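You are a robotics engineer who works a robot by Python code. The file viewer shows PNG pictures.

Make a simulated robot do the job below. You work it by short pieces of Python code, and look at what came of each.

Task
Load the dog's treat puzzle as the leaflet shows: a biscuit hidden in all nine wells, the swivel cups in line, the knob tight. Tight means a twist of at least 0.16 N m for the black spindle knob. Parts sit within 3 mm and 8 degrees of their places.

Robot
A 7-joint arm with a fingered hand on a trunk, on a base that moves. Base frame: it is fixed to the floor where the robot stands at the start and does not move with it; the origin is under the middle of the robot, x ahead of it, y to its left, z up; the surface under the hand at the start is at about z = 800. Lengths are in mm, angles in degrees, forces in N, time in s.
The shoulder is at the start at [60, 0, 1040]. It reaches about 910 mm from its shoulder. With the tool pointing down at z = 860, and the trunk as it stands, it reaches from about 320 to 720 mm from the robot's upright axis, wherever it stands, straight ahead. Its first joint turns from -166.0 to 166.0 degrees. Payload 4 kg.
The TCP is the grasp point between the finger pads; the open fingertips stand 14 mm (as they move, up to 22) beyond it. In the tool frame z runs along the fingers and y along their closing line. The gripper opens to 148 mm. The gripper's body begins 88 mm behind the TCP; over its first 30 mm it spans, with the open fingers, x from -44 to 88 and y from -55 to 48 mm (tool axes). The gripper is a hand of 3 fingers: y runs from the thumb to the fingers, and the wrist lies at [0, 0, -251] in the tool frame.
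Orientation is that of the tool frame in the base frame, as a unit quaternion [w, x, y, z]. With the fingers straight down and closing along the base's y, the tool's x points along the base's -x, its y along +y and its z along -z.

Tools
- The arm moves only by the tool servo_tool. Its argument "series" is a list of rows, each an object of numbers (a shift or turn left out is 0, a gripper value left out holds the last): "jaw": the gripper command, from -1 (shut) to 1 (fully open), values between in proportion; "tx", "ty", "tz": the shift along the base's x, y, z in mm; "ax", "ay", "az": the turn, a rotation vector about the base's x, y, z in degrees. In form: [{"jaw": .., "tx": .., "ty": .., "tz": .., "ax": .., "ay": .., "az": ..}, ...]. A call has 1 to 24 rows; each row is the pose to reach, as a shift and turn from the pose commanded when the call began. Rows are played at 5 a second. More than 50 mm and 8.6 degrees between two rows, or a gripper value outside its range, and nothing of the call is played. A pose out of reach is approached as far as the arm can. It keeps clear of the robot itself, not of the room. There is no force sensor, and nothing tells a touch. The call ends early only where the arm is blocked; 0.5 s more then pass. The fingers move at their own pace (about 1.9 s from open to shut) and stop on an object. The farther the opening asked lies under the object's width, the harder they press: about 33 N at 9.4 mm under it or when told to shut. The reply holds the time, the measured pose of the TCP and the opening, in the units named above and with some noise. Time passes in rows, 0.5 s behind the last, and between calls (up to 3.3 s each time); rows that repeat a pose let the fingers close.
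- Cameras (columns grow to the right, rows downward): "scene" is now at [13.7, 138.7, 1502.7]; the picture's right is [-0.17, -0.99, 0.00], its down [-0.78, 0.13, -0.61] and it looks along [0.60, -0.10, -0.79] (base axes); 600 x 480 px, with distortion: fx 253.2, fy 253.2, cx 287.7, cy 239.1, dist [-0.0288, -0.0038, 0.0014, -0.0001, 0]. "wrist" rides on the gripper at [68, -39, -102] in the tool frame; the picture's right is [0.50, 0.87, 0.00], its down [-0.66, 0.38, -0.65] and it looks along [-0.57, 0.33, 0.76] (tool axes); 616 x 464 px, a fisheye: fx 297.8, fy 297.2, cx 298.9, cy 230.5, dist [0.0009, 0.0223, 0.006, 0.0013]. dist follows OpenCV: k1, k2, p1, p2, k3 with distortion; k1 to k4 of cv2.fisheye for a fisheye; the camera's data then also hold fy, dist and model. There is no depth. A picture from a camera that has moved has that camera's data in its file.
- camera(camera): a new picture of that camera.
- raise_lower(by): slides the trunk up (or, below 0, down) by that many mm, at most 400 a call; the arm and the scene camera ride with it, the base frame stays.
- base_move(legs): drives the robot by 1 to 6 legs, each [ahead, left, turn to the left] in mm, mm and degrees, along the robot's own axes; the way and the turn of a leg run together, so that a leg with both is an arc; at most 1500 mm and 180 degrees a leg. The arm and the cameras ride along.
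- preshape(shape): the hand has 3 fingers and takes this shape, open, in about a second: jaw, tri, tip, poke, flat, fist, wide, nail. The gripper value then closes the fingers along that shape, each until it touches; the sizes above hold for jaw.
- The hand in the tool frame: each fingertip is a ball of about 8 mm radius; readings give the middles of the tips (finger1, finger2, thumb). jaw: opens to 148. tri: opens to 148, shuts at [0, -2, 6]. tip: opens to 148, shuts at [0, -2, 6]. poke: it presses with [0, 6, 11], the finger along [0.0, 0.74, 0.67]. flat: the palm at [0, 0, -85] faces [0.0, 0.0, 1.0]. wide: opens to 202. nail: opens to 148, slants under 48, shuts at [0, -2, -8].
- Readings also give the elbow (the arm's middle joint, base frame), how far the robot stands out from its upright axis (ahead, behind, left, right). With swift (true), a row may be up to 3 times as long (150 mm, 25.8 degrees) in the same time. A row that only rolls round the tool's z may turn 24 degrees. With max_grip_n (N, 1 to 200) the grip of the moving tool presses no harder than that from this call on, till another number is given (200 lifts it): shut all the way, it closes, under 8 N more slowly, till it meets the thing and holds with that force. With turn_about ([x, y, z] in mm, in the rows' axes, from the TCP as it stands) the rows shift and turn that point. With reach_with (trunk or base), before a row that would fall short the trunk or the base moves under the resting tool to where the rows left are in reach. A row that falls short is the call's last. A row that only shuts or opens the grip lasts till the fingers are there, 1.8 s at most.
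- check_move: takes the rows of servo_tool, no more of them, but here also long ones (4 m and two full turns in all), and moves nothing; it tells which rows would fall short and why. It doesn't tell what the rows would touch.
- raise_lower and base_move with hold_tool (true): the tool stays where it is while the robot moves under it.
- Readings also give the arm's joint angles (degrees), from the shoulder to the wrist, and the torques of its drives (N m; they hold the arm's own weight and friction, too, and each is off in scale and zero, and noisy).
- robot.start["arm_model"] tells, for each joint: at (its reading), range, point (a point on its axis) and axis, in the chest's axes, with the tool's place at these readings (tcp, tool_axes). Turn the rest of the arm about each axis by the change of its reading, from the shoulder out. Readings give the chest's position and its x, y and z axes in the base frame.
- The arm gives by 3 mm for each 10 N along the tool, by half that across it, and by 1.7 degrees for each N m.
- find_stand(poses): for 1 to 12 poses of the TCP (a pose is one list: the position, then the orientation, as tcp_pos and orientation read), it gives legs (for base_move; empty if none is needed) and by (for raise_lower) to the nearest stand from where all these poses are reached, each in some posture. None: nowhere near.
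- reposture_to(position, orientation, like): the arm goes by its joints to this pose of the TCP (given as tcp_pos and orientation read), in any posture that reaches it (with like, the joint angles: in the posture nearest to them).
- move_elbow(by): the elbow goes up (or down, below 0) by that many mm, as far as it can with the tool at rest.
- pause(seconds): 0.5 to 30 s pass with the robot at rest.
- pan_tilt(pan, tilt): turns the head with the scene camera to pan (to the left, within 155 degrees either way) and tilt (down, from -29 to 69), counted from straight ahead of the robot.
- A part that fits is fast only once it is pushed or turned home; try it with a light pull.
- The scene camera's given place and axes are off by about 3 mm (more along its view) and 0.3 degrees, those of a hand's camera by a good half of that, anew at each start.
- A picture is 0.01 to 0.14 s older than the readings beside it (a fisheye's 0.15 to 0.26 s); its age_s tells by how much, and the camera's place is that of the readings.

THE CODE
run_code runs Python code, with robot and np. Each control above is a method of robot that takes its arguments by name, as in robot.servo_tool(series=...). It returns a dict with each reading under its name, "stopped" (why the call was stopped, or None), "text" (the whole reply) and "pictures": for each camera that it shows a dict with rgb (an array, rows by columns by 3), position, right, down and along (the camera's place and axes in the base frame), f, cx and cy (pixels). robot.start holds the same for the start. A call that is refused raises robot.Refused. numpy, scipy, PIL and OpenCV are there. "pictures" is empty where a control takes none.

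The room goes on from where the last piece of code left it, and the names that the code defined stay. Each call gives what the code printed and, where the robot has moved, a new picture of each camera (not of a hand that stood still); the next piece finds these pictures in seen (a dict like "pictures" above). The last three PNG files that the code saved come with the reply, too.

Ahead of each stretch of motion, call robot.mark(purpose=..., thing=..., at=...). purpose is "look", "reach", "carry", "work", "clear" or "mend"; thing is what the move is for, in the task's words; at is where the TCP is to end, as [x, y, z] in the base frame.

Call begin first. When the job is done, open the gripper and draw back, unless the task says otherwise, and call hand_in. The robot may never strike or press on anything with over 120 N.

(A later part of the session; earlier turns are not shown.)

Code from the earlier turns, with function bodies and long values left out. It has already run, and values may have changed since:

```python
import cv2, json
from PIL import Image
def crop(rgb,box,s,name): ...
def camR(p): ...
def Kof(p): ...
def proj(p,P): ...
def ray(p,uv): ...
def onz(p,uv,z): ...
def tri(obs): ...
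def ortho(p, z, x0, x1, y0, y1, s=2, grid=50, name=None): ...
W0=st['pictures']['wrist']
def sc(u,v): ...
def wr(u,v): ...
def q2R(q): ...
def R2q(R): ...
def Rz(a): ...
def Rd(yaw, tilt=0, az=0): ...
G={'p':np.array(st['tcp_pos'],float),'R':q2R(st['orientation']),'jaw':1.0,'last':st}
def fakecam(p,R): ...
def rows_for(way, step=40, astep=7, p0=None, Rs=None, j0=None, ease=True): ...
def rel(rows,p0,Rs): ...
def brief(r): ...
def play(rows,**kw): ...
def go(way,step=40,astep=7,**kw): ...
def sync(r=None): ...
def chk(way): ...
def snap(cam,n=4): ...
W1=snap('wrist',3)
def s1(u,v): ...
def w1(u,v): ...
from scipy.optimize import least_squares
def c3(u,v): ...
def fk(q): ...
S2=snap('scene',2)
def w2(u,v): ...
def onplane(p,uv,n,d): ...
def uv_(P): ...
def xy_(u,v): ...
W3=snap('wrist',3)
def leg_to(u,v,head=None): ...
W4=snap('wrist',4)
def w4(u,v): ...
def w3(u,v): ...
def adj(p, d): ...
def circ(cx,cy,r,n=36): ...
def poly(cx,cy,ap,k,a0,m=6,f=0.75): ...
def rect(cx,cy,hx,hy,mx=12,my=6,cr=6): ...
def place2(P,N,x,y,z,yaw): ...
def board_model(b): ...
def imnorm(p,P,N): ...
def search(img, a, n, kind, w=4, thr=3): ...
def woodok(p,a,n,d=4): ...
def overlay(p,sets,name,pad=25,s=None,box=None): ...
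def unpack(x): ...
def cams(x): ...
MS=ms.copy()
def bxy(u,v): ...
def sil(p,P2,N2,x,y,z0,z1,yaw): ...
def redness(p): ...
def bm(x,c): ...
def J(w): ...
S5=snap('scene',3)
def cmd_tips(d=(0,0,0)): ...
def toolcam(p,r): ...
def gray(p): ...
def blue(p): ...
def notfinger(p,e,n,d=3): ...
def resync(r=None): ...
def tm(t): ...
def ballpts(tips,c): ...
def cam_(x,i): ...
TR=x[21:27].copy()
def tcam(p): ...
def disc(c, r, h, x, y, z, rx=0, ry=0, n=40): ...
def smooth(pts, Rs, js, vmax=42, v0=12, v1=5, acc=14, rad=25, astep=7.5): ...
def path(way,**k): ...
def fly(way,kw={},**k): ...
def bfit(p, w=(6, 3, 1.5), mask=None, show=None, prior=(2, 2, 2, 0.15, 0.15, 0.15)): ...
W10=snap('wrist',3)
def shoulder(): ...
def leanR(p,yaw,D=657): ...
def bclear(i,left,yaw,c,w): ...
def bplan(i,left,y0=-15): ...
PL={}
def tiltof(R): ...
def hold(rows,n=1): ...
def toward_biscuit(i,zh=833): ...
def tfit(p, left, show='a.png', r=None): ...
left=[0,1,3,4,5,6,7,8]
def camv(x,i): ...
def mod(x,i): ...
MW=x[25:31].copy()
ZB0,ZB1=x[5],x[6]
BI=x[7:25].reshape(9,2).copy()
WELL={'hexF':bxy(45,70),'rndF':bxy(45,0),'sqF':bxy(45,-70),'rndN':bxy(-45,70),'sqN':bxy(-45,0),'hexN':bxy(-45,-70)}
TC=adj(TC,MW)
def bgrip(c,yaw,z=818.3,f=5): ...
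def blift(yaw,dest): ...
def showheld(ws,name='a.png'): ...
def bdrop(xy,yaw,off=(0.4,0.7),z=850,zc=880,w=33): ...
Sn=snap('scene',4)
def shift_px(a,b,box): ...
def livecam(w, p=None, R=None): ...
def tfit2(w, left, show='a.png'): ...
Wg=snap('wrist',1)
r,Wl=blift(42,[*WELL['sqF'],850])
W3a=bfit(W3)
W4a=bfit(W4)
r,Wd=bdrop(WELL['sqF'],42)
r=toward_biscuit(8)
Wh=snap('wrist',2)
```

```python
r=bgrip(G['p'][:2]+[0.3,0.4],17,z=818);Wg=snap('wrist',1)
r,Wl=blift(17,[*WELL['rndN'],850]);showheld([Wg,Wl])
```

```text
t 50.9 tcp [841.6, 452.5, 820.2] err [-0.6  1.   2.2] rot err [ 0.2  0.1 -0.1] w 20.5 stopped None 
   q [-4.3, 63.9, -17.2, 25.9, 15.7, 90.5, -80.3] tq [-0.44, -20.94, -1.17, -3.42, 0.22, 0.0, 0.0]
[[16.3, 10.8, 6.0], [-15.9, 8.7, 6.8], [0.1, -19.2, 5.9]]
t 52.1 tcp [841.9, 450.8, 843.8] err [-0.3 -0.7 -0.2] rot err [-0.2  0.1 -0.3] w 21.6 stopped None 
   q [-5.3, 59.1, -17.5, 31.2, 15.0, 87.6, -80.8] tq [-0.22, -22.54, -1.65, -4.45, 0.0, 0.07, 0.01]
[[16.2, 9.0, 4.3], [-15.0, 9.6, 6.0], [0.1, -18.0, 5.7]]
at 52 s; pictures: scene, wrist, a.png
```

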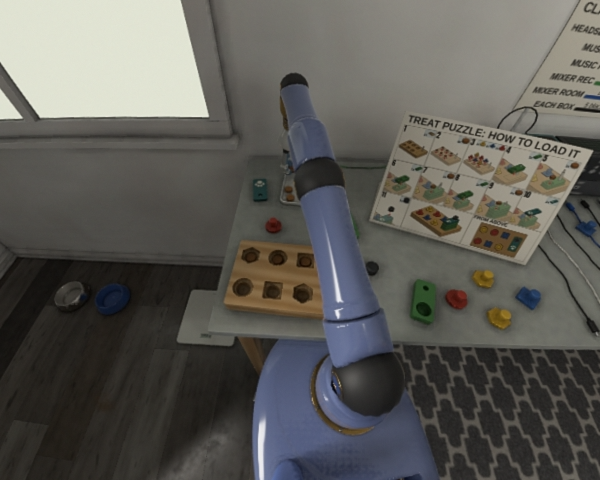

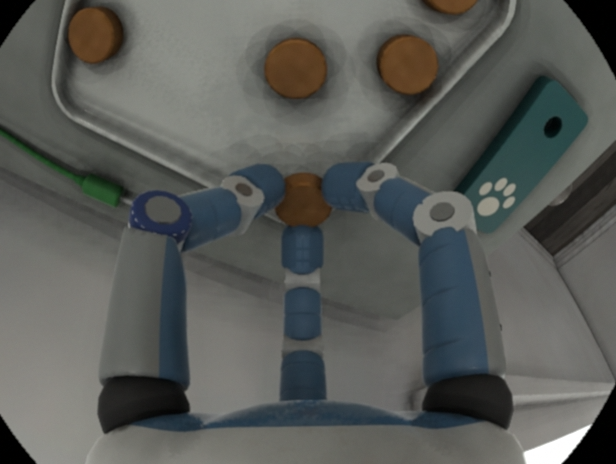

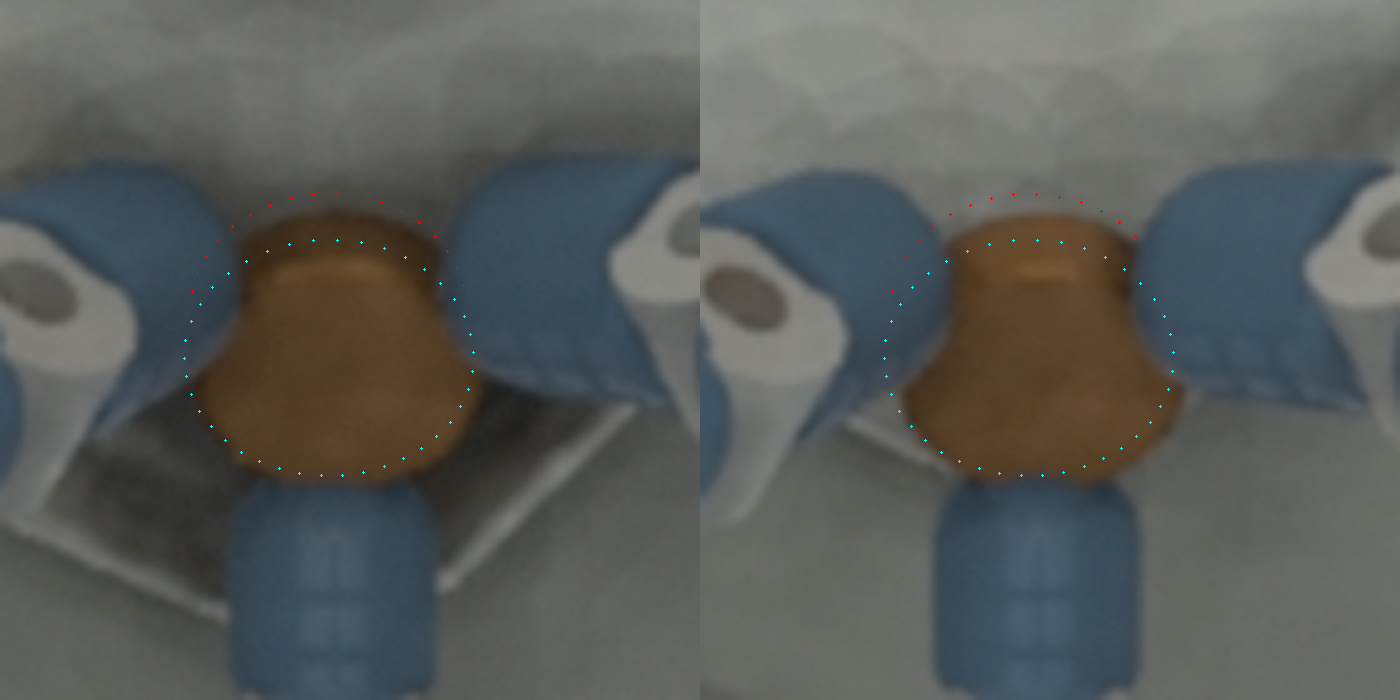

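```python
r,Wd=bdrop(WELL['rndN'],-10,off=(0,1.2));left.remove(8)
PL[5]=bplan(5,left,-30);print(PL[5])
r=toward_biscuit(5);Wh=snap('wrist',2);d=tfit2(Wh,left)
crop(Wd['rgb'],(220,110,390,270),4,'b.png')
```

```text
t 56.5 tcp [392.4, 417.0, 850.0] err [0.5 1.8 0. ] rot err [0.1 0.1 0. ] w 32.5 stopped None 
   q [-50.5, -3.4, -10.2, 126.8, -0.7, 56.6, -9.7] tq [0.13, -7.22, -0.4, -4.17, 0.07, 0.09, 0.0]
(np.float64(-2.4877355265665875), np.int64(-45), np.float64(-2.0), np.float64(7.0), 27, array([-0.1, -0.4, 22.8]))
t 60.2 tcp [854.9, 337.0, 831.9] err [-0.7  0.7 -1.1] rot err [0.  0.1 0.3] w 28.2 stopped None 
   q [-2.5, 52.8, -29.9, 48.7, 23.6, 83.3, -35.2] tq [-0.15, -21.12, -2.3, -3.94, 0.08, -0.02, -0.05]
hand is off the commanded place by [-0.58  1.46 -0.61] 102
at 60 s; pictures: scene, wrist, a.png, b.png
```

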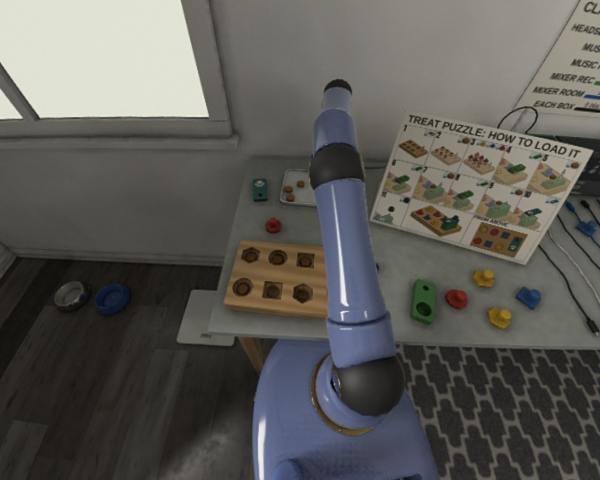

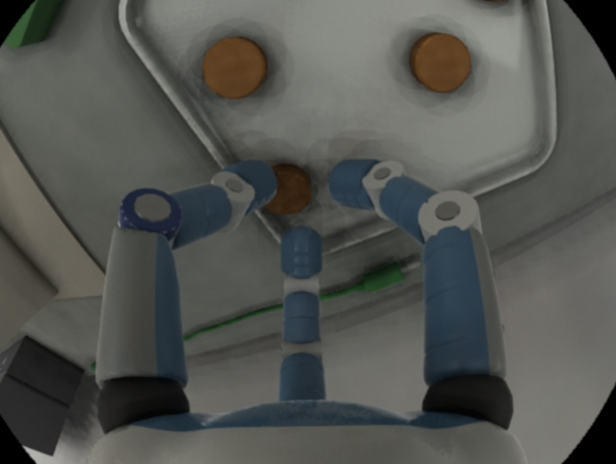

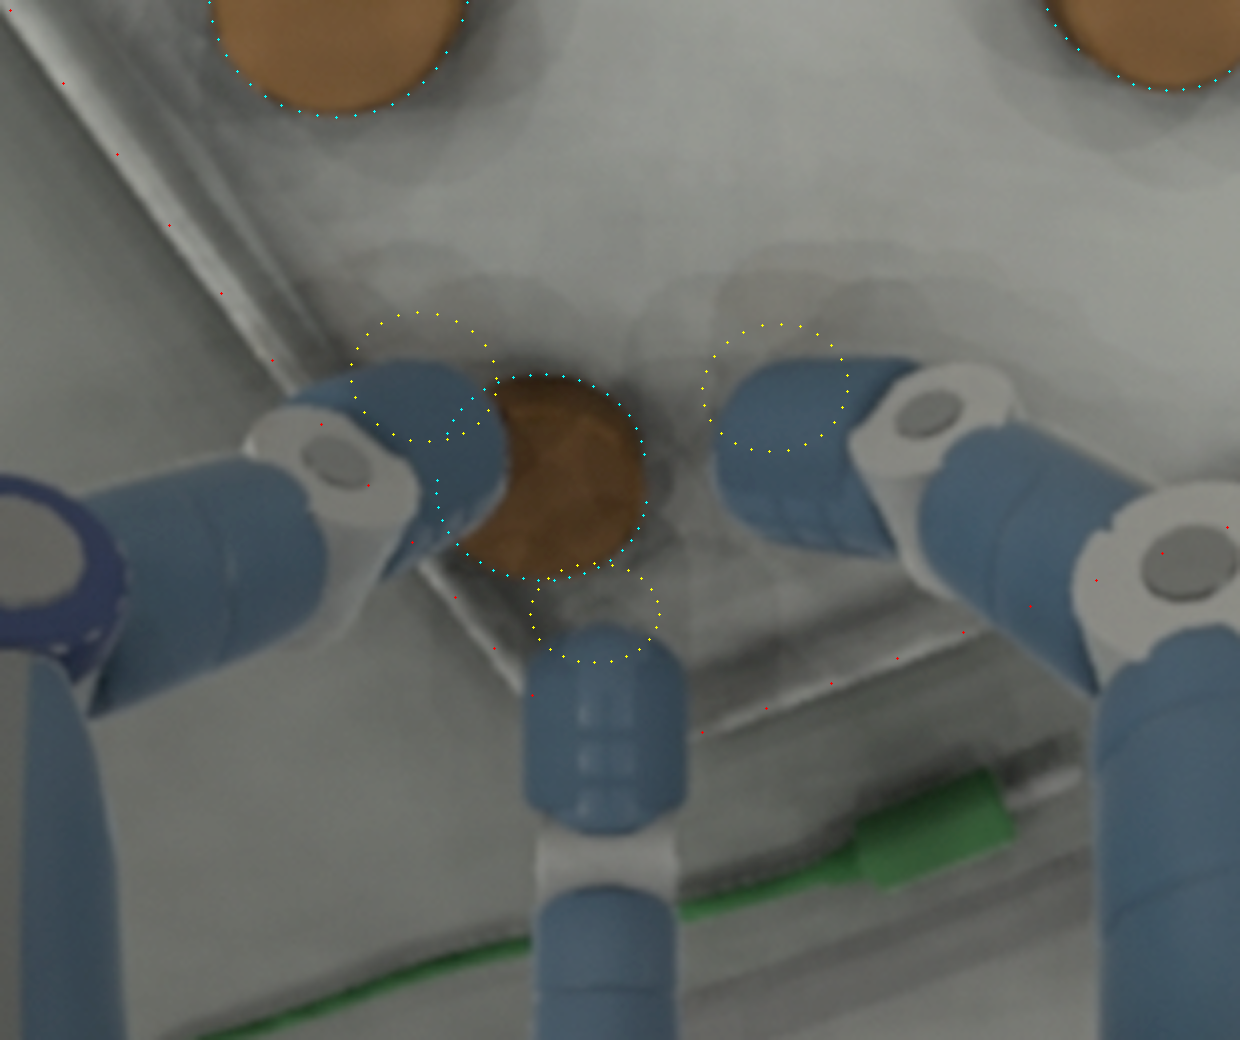

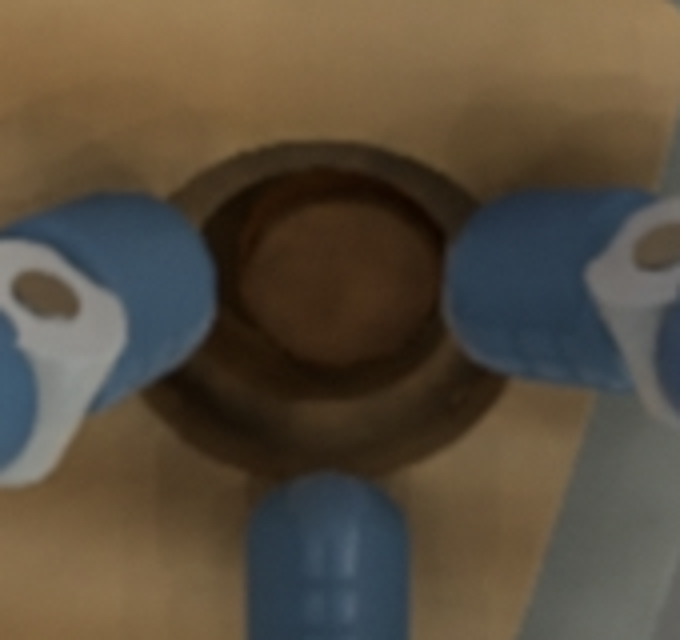

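```python
r=bgrip(G['p'][:2]+[0.7,-2.6],-45,z=818);Wg=snap('wrist',1)
r,Wl=blift(-45,[*WELL['sqN'],850]);showheld([Wg,Wl])
```

```text
t 61.6 tcp [856.2, 334.9, 819.2] err [-0.1  1.2  1.2] rot err [-0.  -0.1  0.3] w 25.7 stopped None 
   q [-2.5, 53.2, -29.6, 50.6, 23.6, 81.0, -35.7] tq [0.11, -19.18, -2.26, -3.6, 0.05, 0.1, 0.0]
[[13.4, 6.8, 6.5], [-17.0, 10.7, 5.7], [-0.4, -22.7, 6.0]]
t 62.9 tcp [855.8, 334.2, 845.5] err [-0.5  0.5  1.5] rot err [0.  0.1 0.3] w 23.2 stopped None 
   q [-1.7, 52.6, -29.5, 46.8, 23.1, 85.1, -35.0] tq [0.07, -21.07, -2.34, -4.16, 0.1, 0.17, 0.03]
[[9.7, 6.0, 4.6], [-18.0, 10.4, 4.2], [0.5, -21.9, 6.5]]
at 63 s; pictures: scene, wrist, a.png
```

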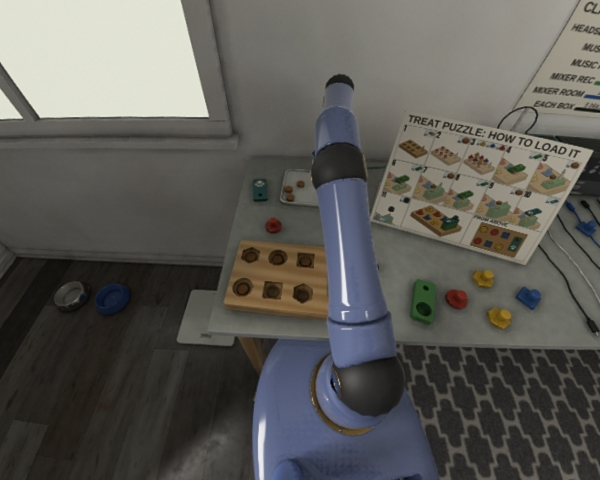

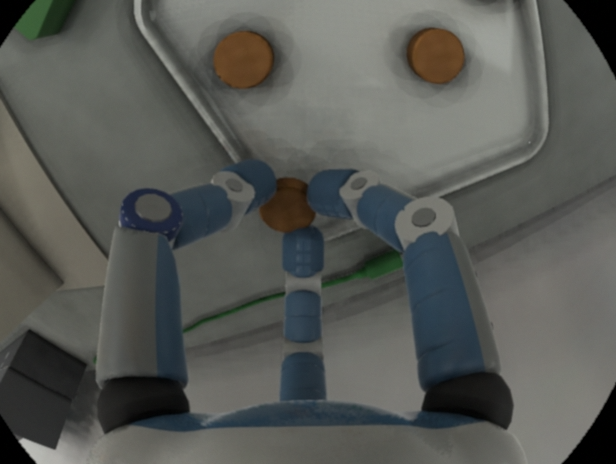

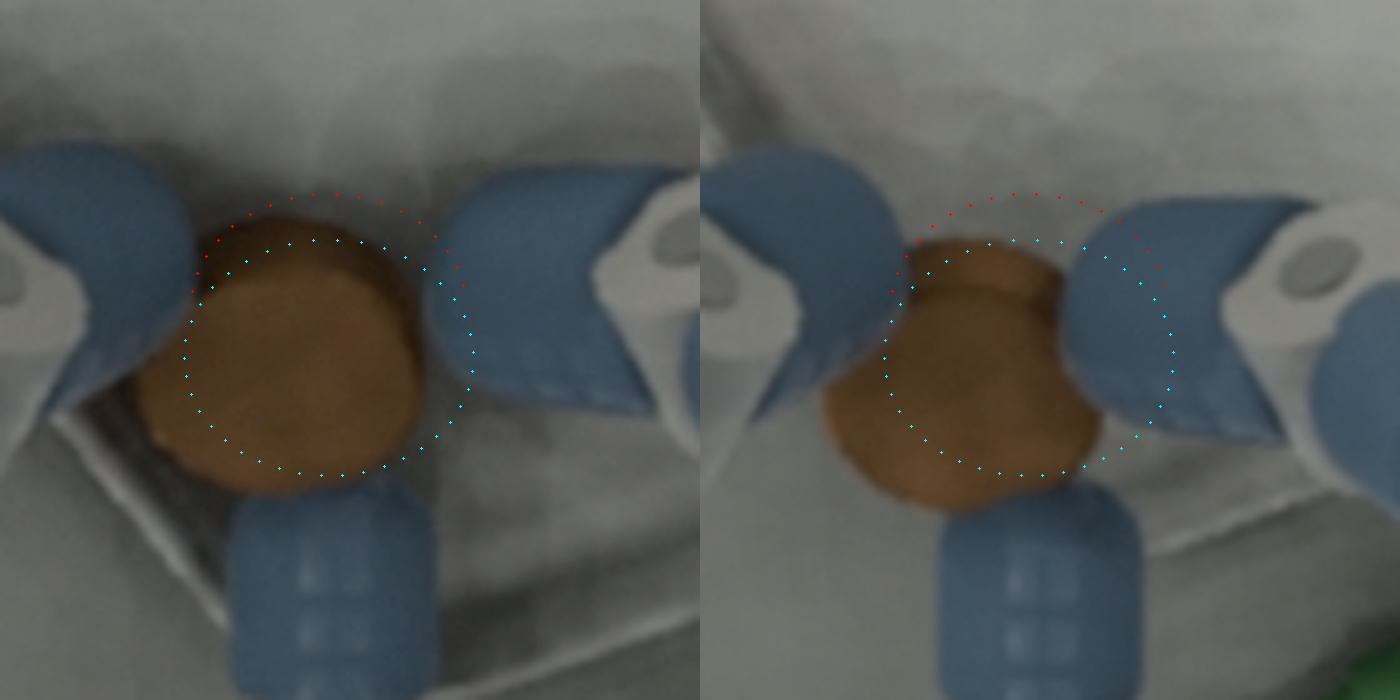

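```python
r,Wd=bdrop(WELL['sqN'],-20,off=(-5.6,-3.6),w=37);left.remove(5)
PL[1]=bplan(1,left,0);print(PL[1],bplan(0,left,0))
r=toward_biscuit(1);Wh=snap('wrist',2);d=tfit2(Wh,left)
crop(Wd['rgb'],(220,110,390,270),4,'b.png')
```

```text
t 67.1 tcp [405.7, 355.2, 850.0] err [1.1 1.6 0. ] rot err [ 0.2 -0.  -0.1] w 37.0 stopped None 
   q [-49.3, -12.7, -15.0, 135.6, -3.7, 56.5, -3.5] tq [-0.07, -4.33, 0.11, -4.07, 0.09, 0.05, 0.0]
(np.float64(-0.9443210805139133), np.int64(12), np.float64(1.0), np.float64(-7.0), 30, array([1.1, 1.2, 1.3])) (np.float64(-3.862952285998055), np.int64(-24), np.float64(4.0), np.float64(-3.0), 27, array([-2. , -2.3, -1.8]))
t 70.1 tcp [771.0, 434.8, 832.6] err [-1.4  1.6 -0.4] rot err [-0.   0.1 -0.2] w 28.8 stopped None 
   q [-15.0, 44.1, -23.7, 63.4, 16.9, 75.7, -79.1] tq [-0.37, -20.27, -2.32, -4.01, 0.03, 0.03, -0.02]
hand is off the commanded place by [-0.28  1.02 -0.37] 113
at 70 s; pictures: scene, wrist, a.png, b.png
```

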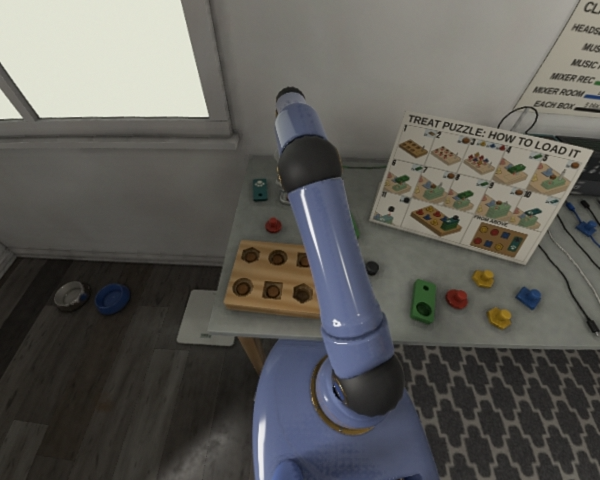

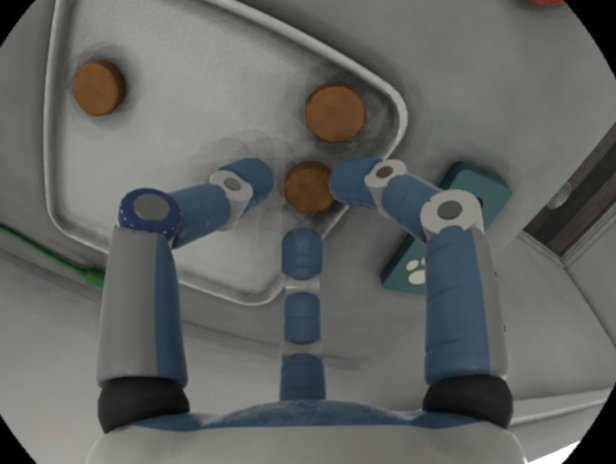

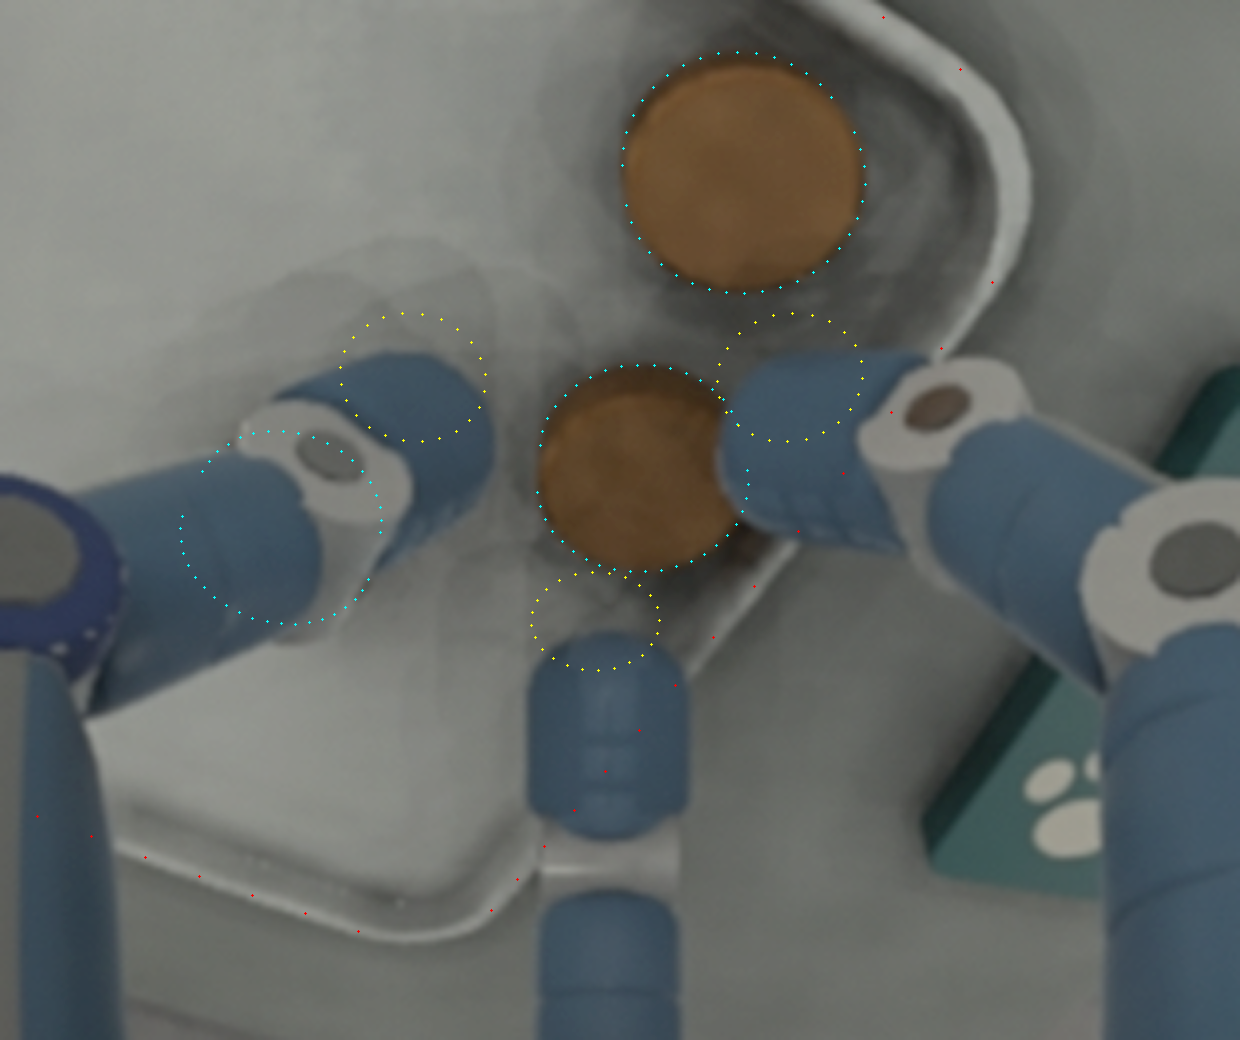

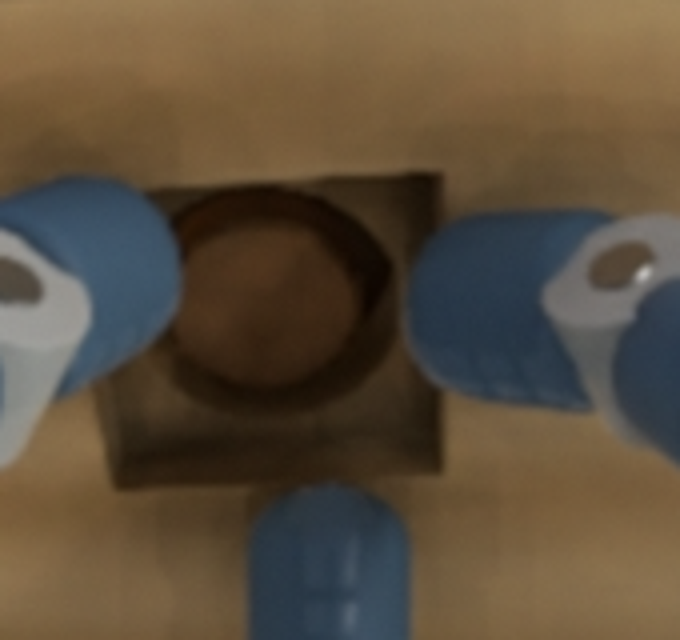

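```python
def held_off(r):
    t=np.array(r['fingertips'])[:,:2];t=t+2*t/np.linalg.norm(t,axis=1)[:,None]
    c=np.linalg.solve(2*(t[1:]-t[0]),(t[1:]**2).sum(1)-(t[0]**2).sum());print('centre',c,'radius',np.linalg.norm(t[0]-c));return c
r=bgrip(G['p'][:2]+[-0.2,1.5],12,z=818);Wg=snap('wrist',1)
r,Wl=blift(12,[*WELL['hexN'],850]);showheld([Wg,Wl]);c=held_off(r)
chk([([*WELL['hexN'],880],Rd(-10)),([*WELL['hexN'],850],Rd(-10))])
```

```text
t 71.7 tcp [772.5, 435.0, 819.6] err [0.3 0.3 1.6] rot err [ 0.1 -0.1 -0.1] w 19.6 stopped None 
   q [-15.0, 44.7, -23.4, 64.6, 17.0, 73.8, -79.1] tq [0.26, -17.53, -1.83, -3.23, 0.04, 0.02, -0.08]
[[16.4, 8.0, 5.7], [-15.8, 9.2, 6.6], [-0.2, -19.2, 5.8]]
t 72.9 tcp [772.7, 436.1, 845.4] err [0.5 1.4 1.4] rot err [ 0.   0.  -0.1] w 20.1 stopped None 
   q [-14.6, 43.8, -23.3, 61.5, 16.4, 77.6, -78.5] tq [0.16, -19.49, -2.06, -4.17, 0.05, 0.14, -0.01]
[[16.4, 8.0, 5.7], [-13.9, 8.8, 6.3], [-0.6, -17.8, 5.8]]
centre [ 1.02 -0.36] radius 19.5075559737234
every row is in reach
fingertips at the last pose, as now bent (base frame): [[411.0, 293.0, 844.0], [442.0, 287.0, 844.0], [422.0, 264.0, 844.0]]
at 73 s; pictures: scene, wrist, a.png
```

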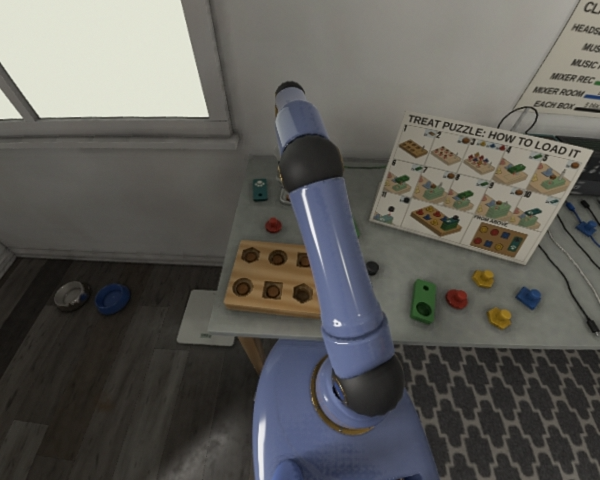

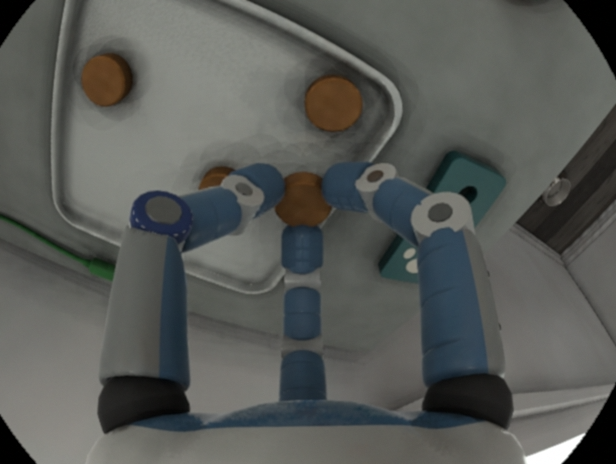

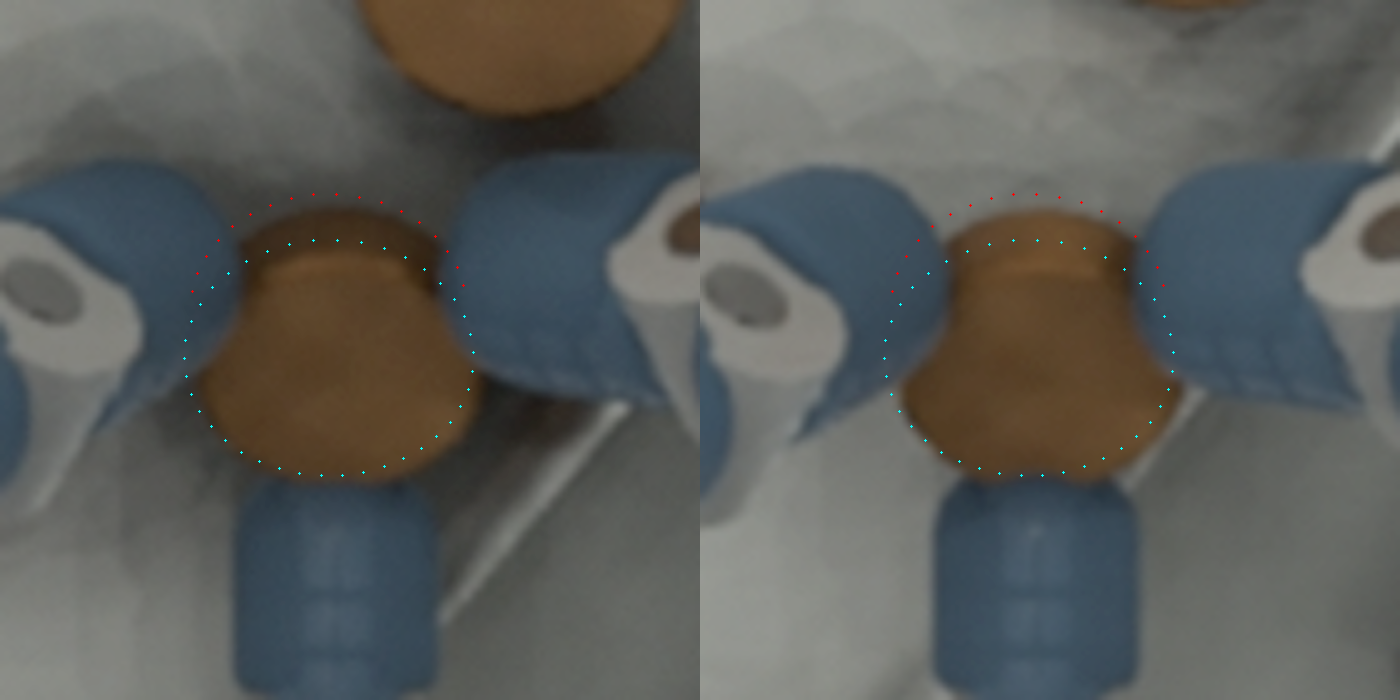

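```python
G['p']=G['p']+[0,1,0]
r,Wd=bdrop(WELL['hexN'],-10,off=(0.3,0.7));left.remove(1)
crop(Wd['rgb'],(220,110,390,270),4,'b.png')
W1a=adj(W1,MW);W1a['position']=W1a['position']+[-.36,.13,-.65];W10a=bfit(W10);S2a=bfit(S2);S5a=adj(S5,MS)
def cyl(c,x,y,r,z0,z1,n=30): return sil(c,*circ(0,0,r,n),x,y,z0,z1,0)[0]
def ring(x,y,r,z,n=30): return place2(*circ(0,0,r,n),x,y,z,0)[0]
ims=[]
for c in(W3a,W4a,W10a):
    im=overlay(c,[(ring(613,431,22.8,800),(255,255,0)),(ring(613,431,22.8,806),(0,255,255)),(ring(613,431,10,830),(0,255,0)),(ring(613,431,8,806),(0,255,0))],None,pad=10,s=9)
    ims.append(cv2.copyMakeBorder(im,0,760-im.shape[0],0,0,0))
Image.fromarray(np.hstack(ims)).save('a.png')
```

```text
t 76.8 tcp [425.6, 279.6, 850.9] err [0.3 0.  0.9] rot err [ 0.1 -0.   0. ] w 31.6 stopped None 
   q [-38.6, -22.7, -16.4, 142.8, -7.3, 59.1, -23.2] tq [-0.06, -1.91, 0.19, -4.03, 0.06, 0.06, 0.0]
board fit n 100 med 0.31 shift [-0.14 -0.47  0.41] turn [0.09 0.08 0.12]
board fit n 251 med 0.1 shift [ 0.08  0.33 -0.27] turn [ 0.07  0.03 -0.08]
at 77 s; pictures: scene, wrist, b.png, a.png
```

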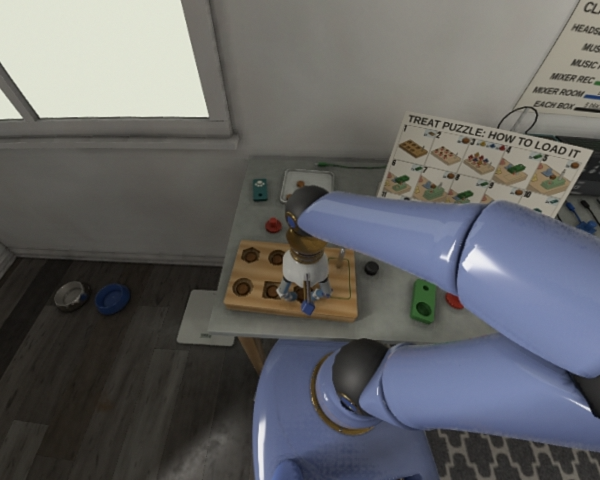

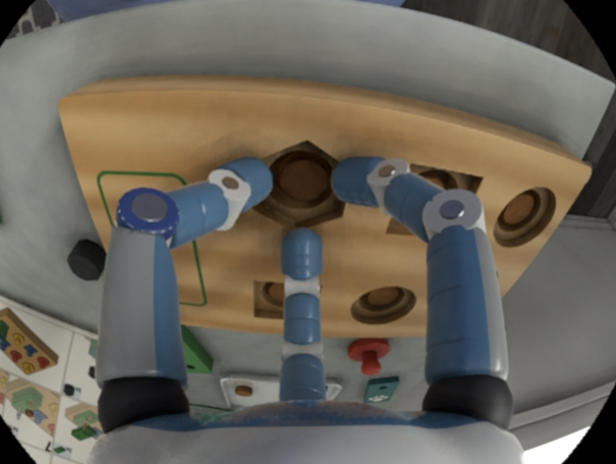

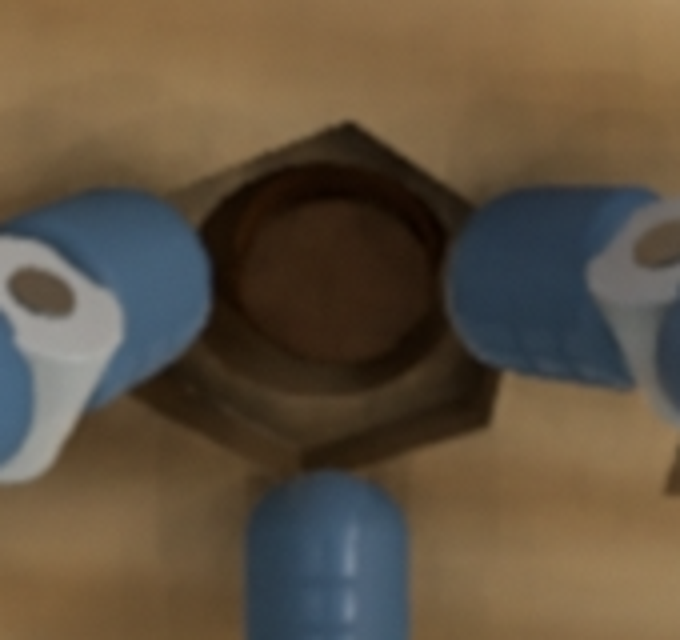

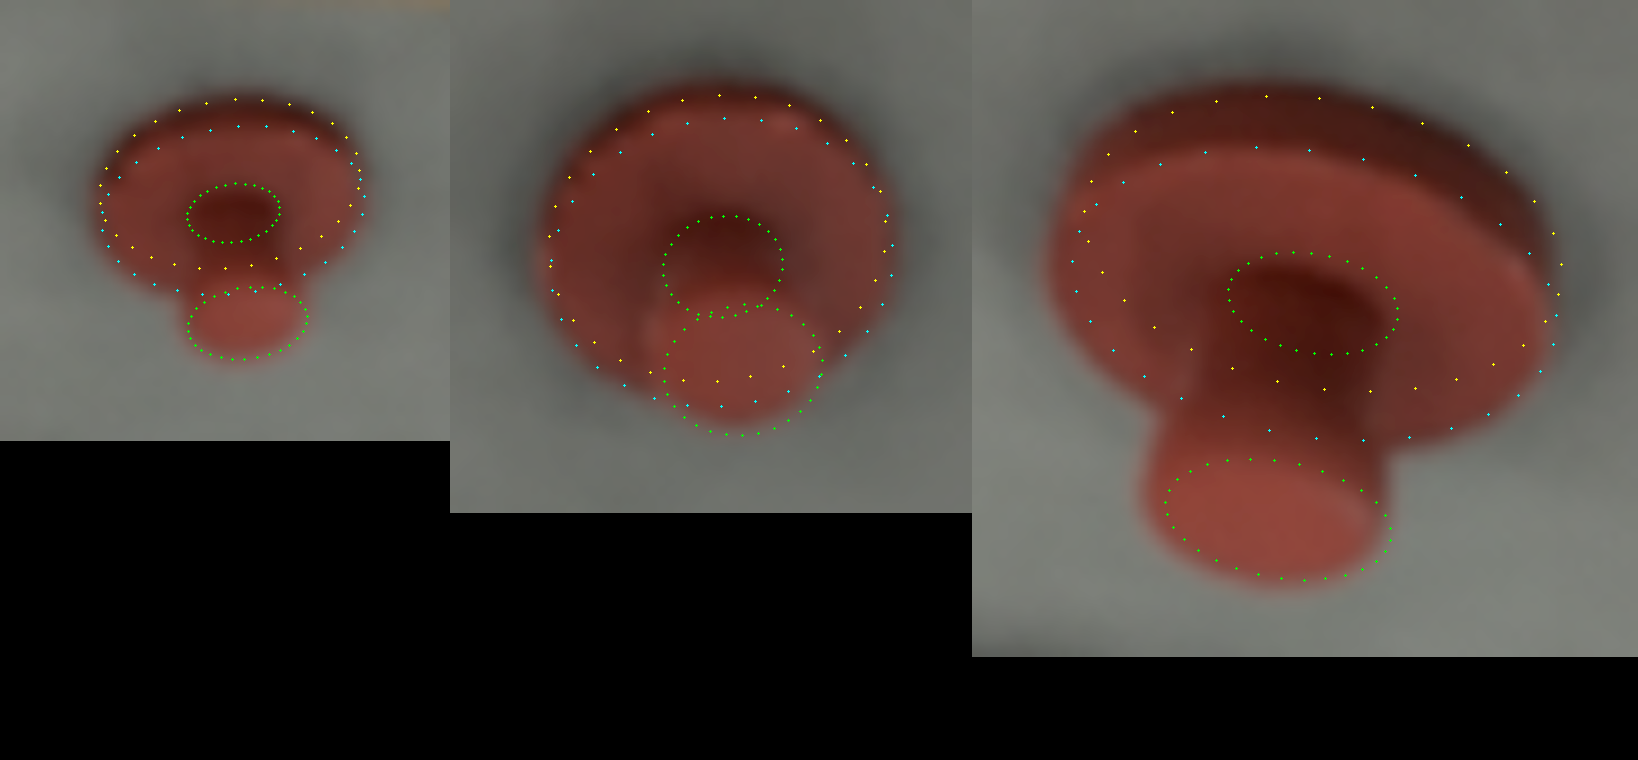

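```python
def chan(p,col):
    c=p['rgb'].astype(float)
    return {'red':c[...,0]-c[...,1],'yellow':(c[...,0]+c[...,1])/2-c[...,2],'blue':c[...,2]-c[...,0],'green':c[...,1]-(c[...,0]+c[...,2])/2,'teal':c[...,1]-c[...,0],'black':-c.mean(2),'G':c[...,1],'B':c[...,2],'R':c[...,0]}[col]
def outline(kind,s,n=48):
    if kind=='rnd':return circ(0,0,s,n)
    if kind=='hex':return poly(0,0,s,6,30,8,.78)
    if kind=='sq':return poly(0,0,s,4,0,12,.8)
def prism(c,P2,N2,z0,z1,pos,R,mode='sil'):
    # outline points of an upright prism of the part (part frame z up), with outward normals and edge tangents
    n=len(P2);T=R.apply(np.c_[P2,np.full(n,z1)])+pos;Bm=R.apply(np.c_[P2,np.full(n,z0)])+pos;N=R.apply(np.c_[N2,np.zeros(n)])
    f=((c['position']-T)*N).sum(1)>0
    return T,Bm,N,f
def inside(c,pts3,a,m=1.5):
    h=cv2.convexHull(proj(c,pts3).astype(np.float32));return np.array([cv2.pointPolygonTest(h,(float(u),float(v)),True)>-m for u,v in a])
def plugpts(c,kind,g,pos,R,sel=None):
    s,h,rp,H=g
    T,Bm,N,f=prism(c,*outline(kind,s),0,h,pos,R);T2,B2,N2,f2=prism(c,*circ(0,0,rp,24),h,H,pos,R)
    if sel is None:
        P=np.where(f[:,None],Bm,T);k1=~inside(c,np.vstack([T2,B2]),proj(c,P));k2=(~f2)&~inside(c,np.vstack([T,Bm]),proj(c,T2));sel=(f,k1,k2)
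    f,k1,k2=sel
    return np.vstack([np.where(f[:,None],Bm,T)[k1],T2[k2]]),np.vstack([N[k1],N2[k2]]),sel
def robust(r,s=0.5): r=r/s;return np.sign(r)*np.sqrt(2*np.log1p(r*r/2))
def plugfit(views,kind,col,x0,free,ws=(5,3,1.5),thr=5):
    # x: x,y,z,yaw,s,h,rp,H
    x=np.array(x0,float)
    for w in ws:
        obs=[]
        for c in views:
            P,N,sel=plugpts(c,kind,x[4:],x[:3],Rz(x[3]));a,n=imnorm(c,P,N);e,ok=search(chan(c,col),a,n,2,w,thr)
            if col!='blue':ok&=notfinger(c,e,n)
            obs.append((e,n,ok,sel))
        def res(y):
            z=x.copy();z[free]=y
            return robust(np.concatenate([(((proj(c,plugpts(c,kind,z[4:],z[:3],Rz(z[3]),sel)[0])-e)*n).sum(1))[ok] for c,(e,n,ok,sel) in zip(views,obs)]))
        s=least_squares(res,x[free]);x[free]=s.x
    print(kind,x,[o[2].sum() for o in obs],'rms',np.sqrt(np.mean(s.fun**2)).round(2));return x
def plugshow(views,kind,x,name,s=8):
    ims=[overlay(c,[(plugpts(c,kind,x[4:],x[:3],Rz(x[3]))[0],(0,255,255))],None,pad=8,s=s) for c in views];h=max(i.shape[0] for i in ims)
    im=np.hstack([cv2.copyMakeBorder(i,0,h-i.shape[0],0,0,0) for i in ims])
    if name:Image.fromarray(im).save(name)
    return im
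Wda=bfit(Wd)
RA=plugfit([W3a,W4a,W10a,Wda],'rnd','red',[612,430,799,0,23,8,10.5,31],[0,1,2,4,5,6,7]);plugshow([W3a,W4a,W10a,Wda],'rnd',RA,'a.png')
Sn_=adj(Sn,MS)
for k,q in(('redB',(456.5,297)),('yelA',(499.5,316.5)),('yelB',(484,277.5)),('blueA',(528,297)),('blueB',(587,227))):print(k,onz(Sn_,q,815))
crop(W1['rgb'],(70,15,250,95),8,'b.png')
```

```text
board fit n 151 med 0.16 shift [-0.67 -0.3   0.32] turn [-0.   -0.08 -0.07]
rnd [610.82 429.28 801.69   0.    22.99   7.97   9.68  30.8 ] [np.int64(52), np.int64(46), np.int64(52), np.int64(46)] rms 0.72
redB [[547.09 -65.96 815.  ]]
yelA [[ 529.36 -159.72  815.  ]]
yelB [[ 627.37 -134.92  815.  ]]
blueA [[ 606.19 -234.3   815.  ]]
blueB [[ 927.87 -465.78  815.  ]]
at 77 s; pictures: a.png, b.png
```

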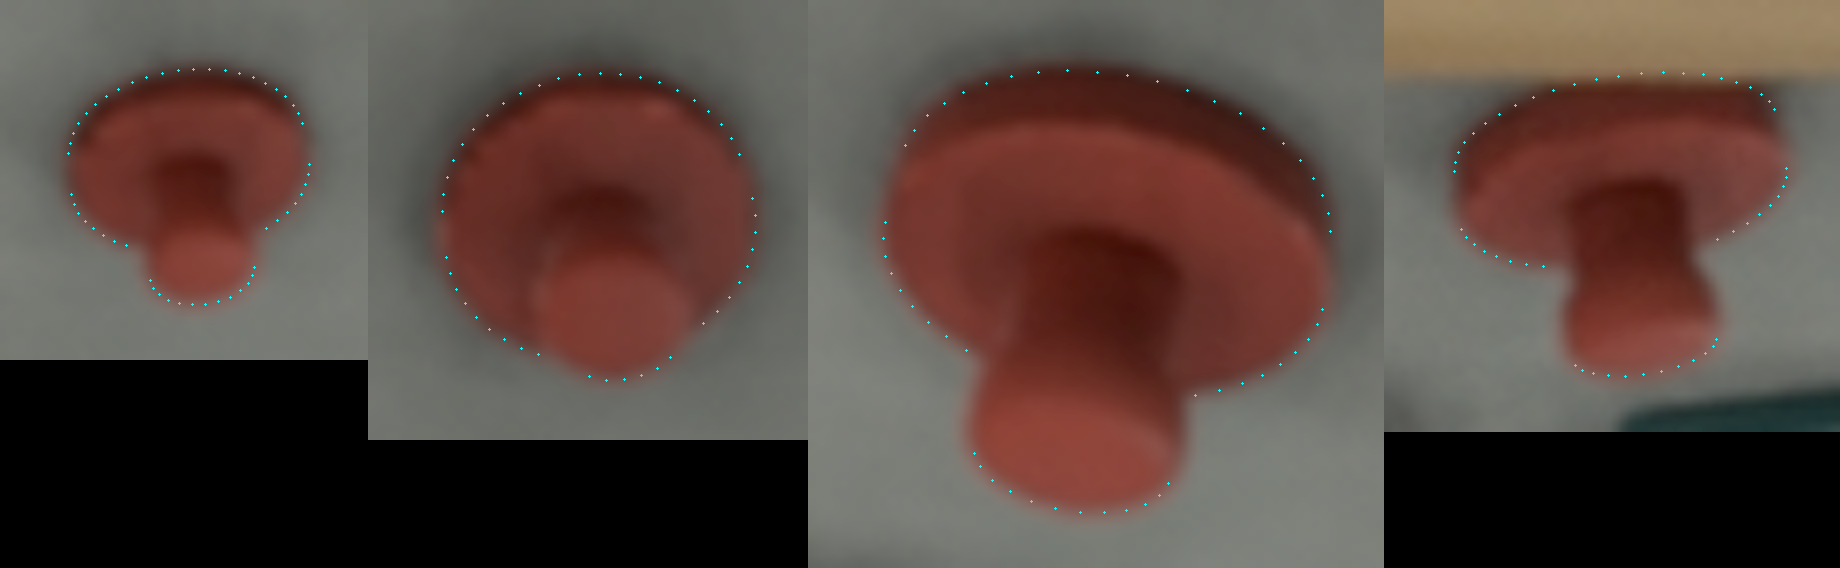

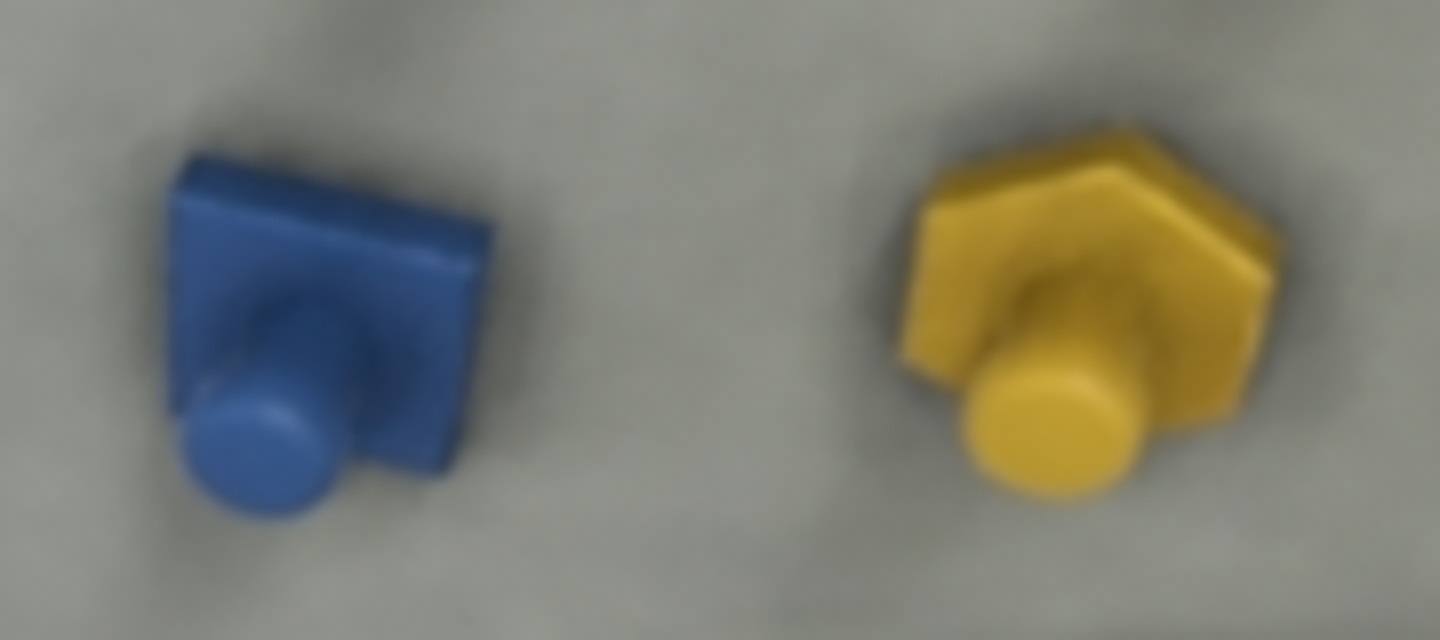

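```python
ZT=800.8
def plug_pick(xy,yaw,name,via=[],z=None,zc=885,f=10,up=24):
    z=ZT+23.3 if z is None else z
    e=np.r_[xy,z];robot.mark(purpose='reach',thing=name,at=list(e));p=G['p'].copy();R=leanR(e,yaw,659)
    way=([(np.r_[p[:2],p[2]+up],G['R'])] if up else [])+via
    d=e[:2]-np.array(way[-1][0] if way else p)[:2];d/=np.linalg.norm(d);a=np.r_[e[:2]-d*10,zc]
    way+=[(a,leanR(a,yaw,654),J(33)),(e+[0,0,30],leanR(e+[0,0,30],yaw,657),J(33)),(e,R,J(33))]
    rows=path(way,rad=18,v1=3,acc=12);rows+=[(e,R,J(33)),(e,R,-1)]
    r=play(rows,max_grip_n=f);print(r['fingertips']);return r,snap('wrist',2)
r,Wg=plug_pick(RA[:2],-10,'red round plug');rg=r
c=livecam(Wg);xg=plugfit([c],'rnd','red',RA,[0,1,2],ws=(6,3,1.5));plugshow([c],'rnd',xg,'a.png',s=7)
```

```text
t 80.2 tcp [611.0, 428.8, 825.1] err [ 0.2 -0.5  1. ] rot err [ 0.2 -0.1  0. ] w 26.9 stopped None 
   q [-32.9, 21.4, -24.7, 102.0, 10.4, 58.7, -46.0] tq [0.07, -12.36, -1.98, -3.42, -0.18, 0.17, -0.02]
[[14.9, 8.5, 5.4], [-20.4, 10.9, 5.8], [-0.8, -22.4, 5.6]]
rnd [610.79 425.43 803.14   0.    22.99   7.97   9.68  30.8 ] [np.int64(29)] rms 0.6
at 80 s; pictures: scene, wrist, a.png
```

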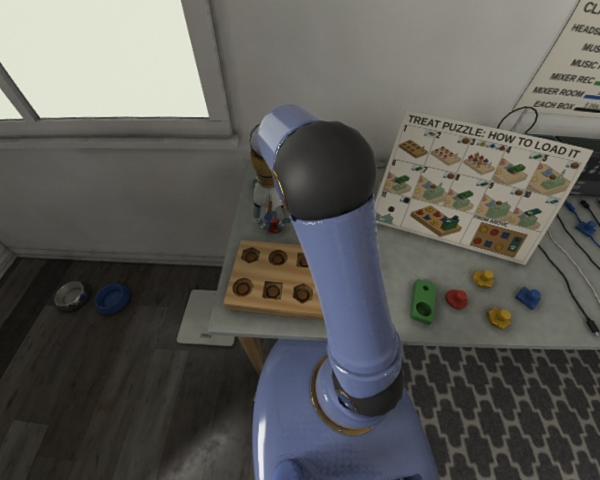

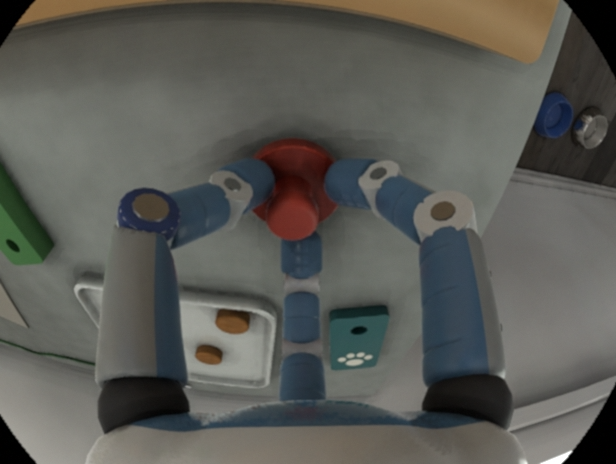

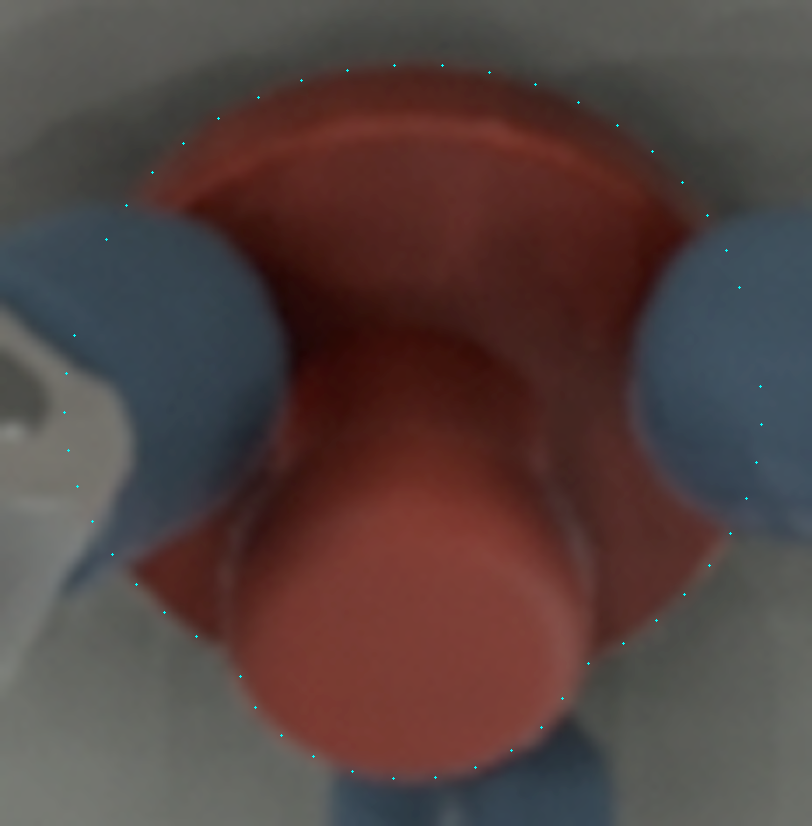

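```python
p=G['p']+[0,-2.5,3.5]
r=play([(p,G['R'],-1)]*3);print(r['fingertips']);Wg=snap('wrist',2);rg=r
c=livecam(Wg);xg=plugfit([c],'rnd','red',xg,[0,1,2],ws=(8,4,1.5));plugshow([c],'rnd',xg,'a.png',s=7)
```

```text
t 81.3 tcp [611.2, 426.3, 827.8] err [ 0.4 -0.5  0.2] rot err [ 0.1 -0.   0. ] w 18.6 stopped None 
   q [-32.9, 20.9, -24.8, 102.2, 10.1, 58.9, -46.0] tq [-0.24, -13.12, -1.57, -4.01, 0.04, 0.06, 0.0]
[[3.2, 0.7, 5.1], [-15.9, 8.8, 4.8], [1.0, -20.8, 5.5]]
rnd [636.2  420.01 785.01   0.    22.99   7.97   9.68  30.8 ] [np.int64(8)] rms 0.79
at 81 s; pictures: scene, wrist, a.png
```

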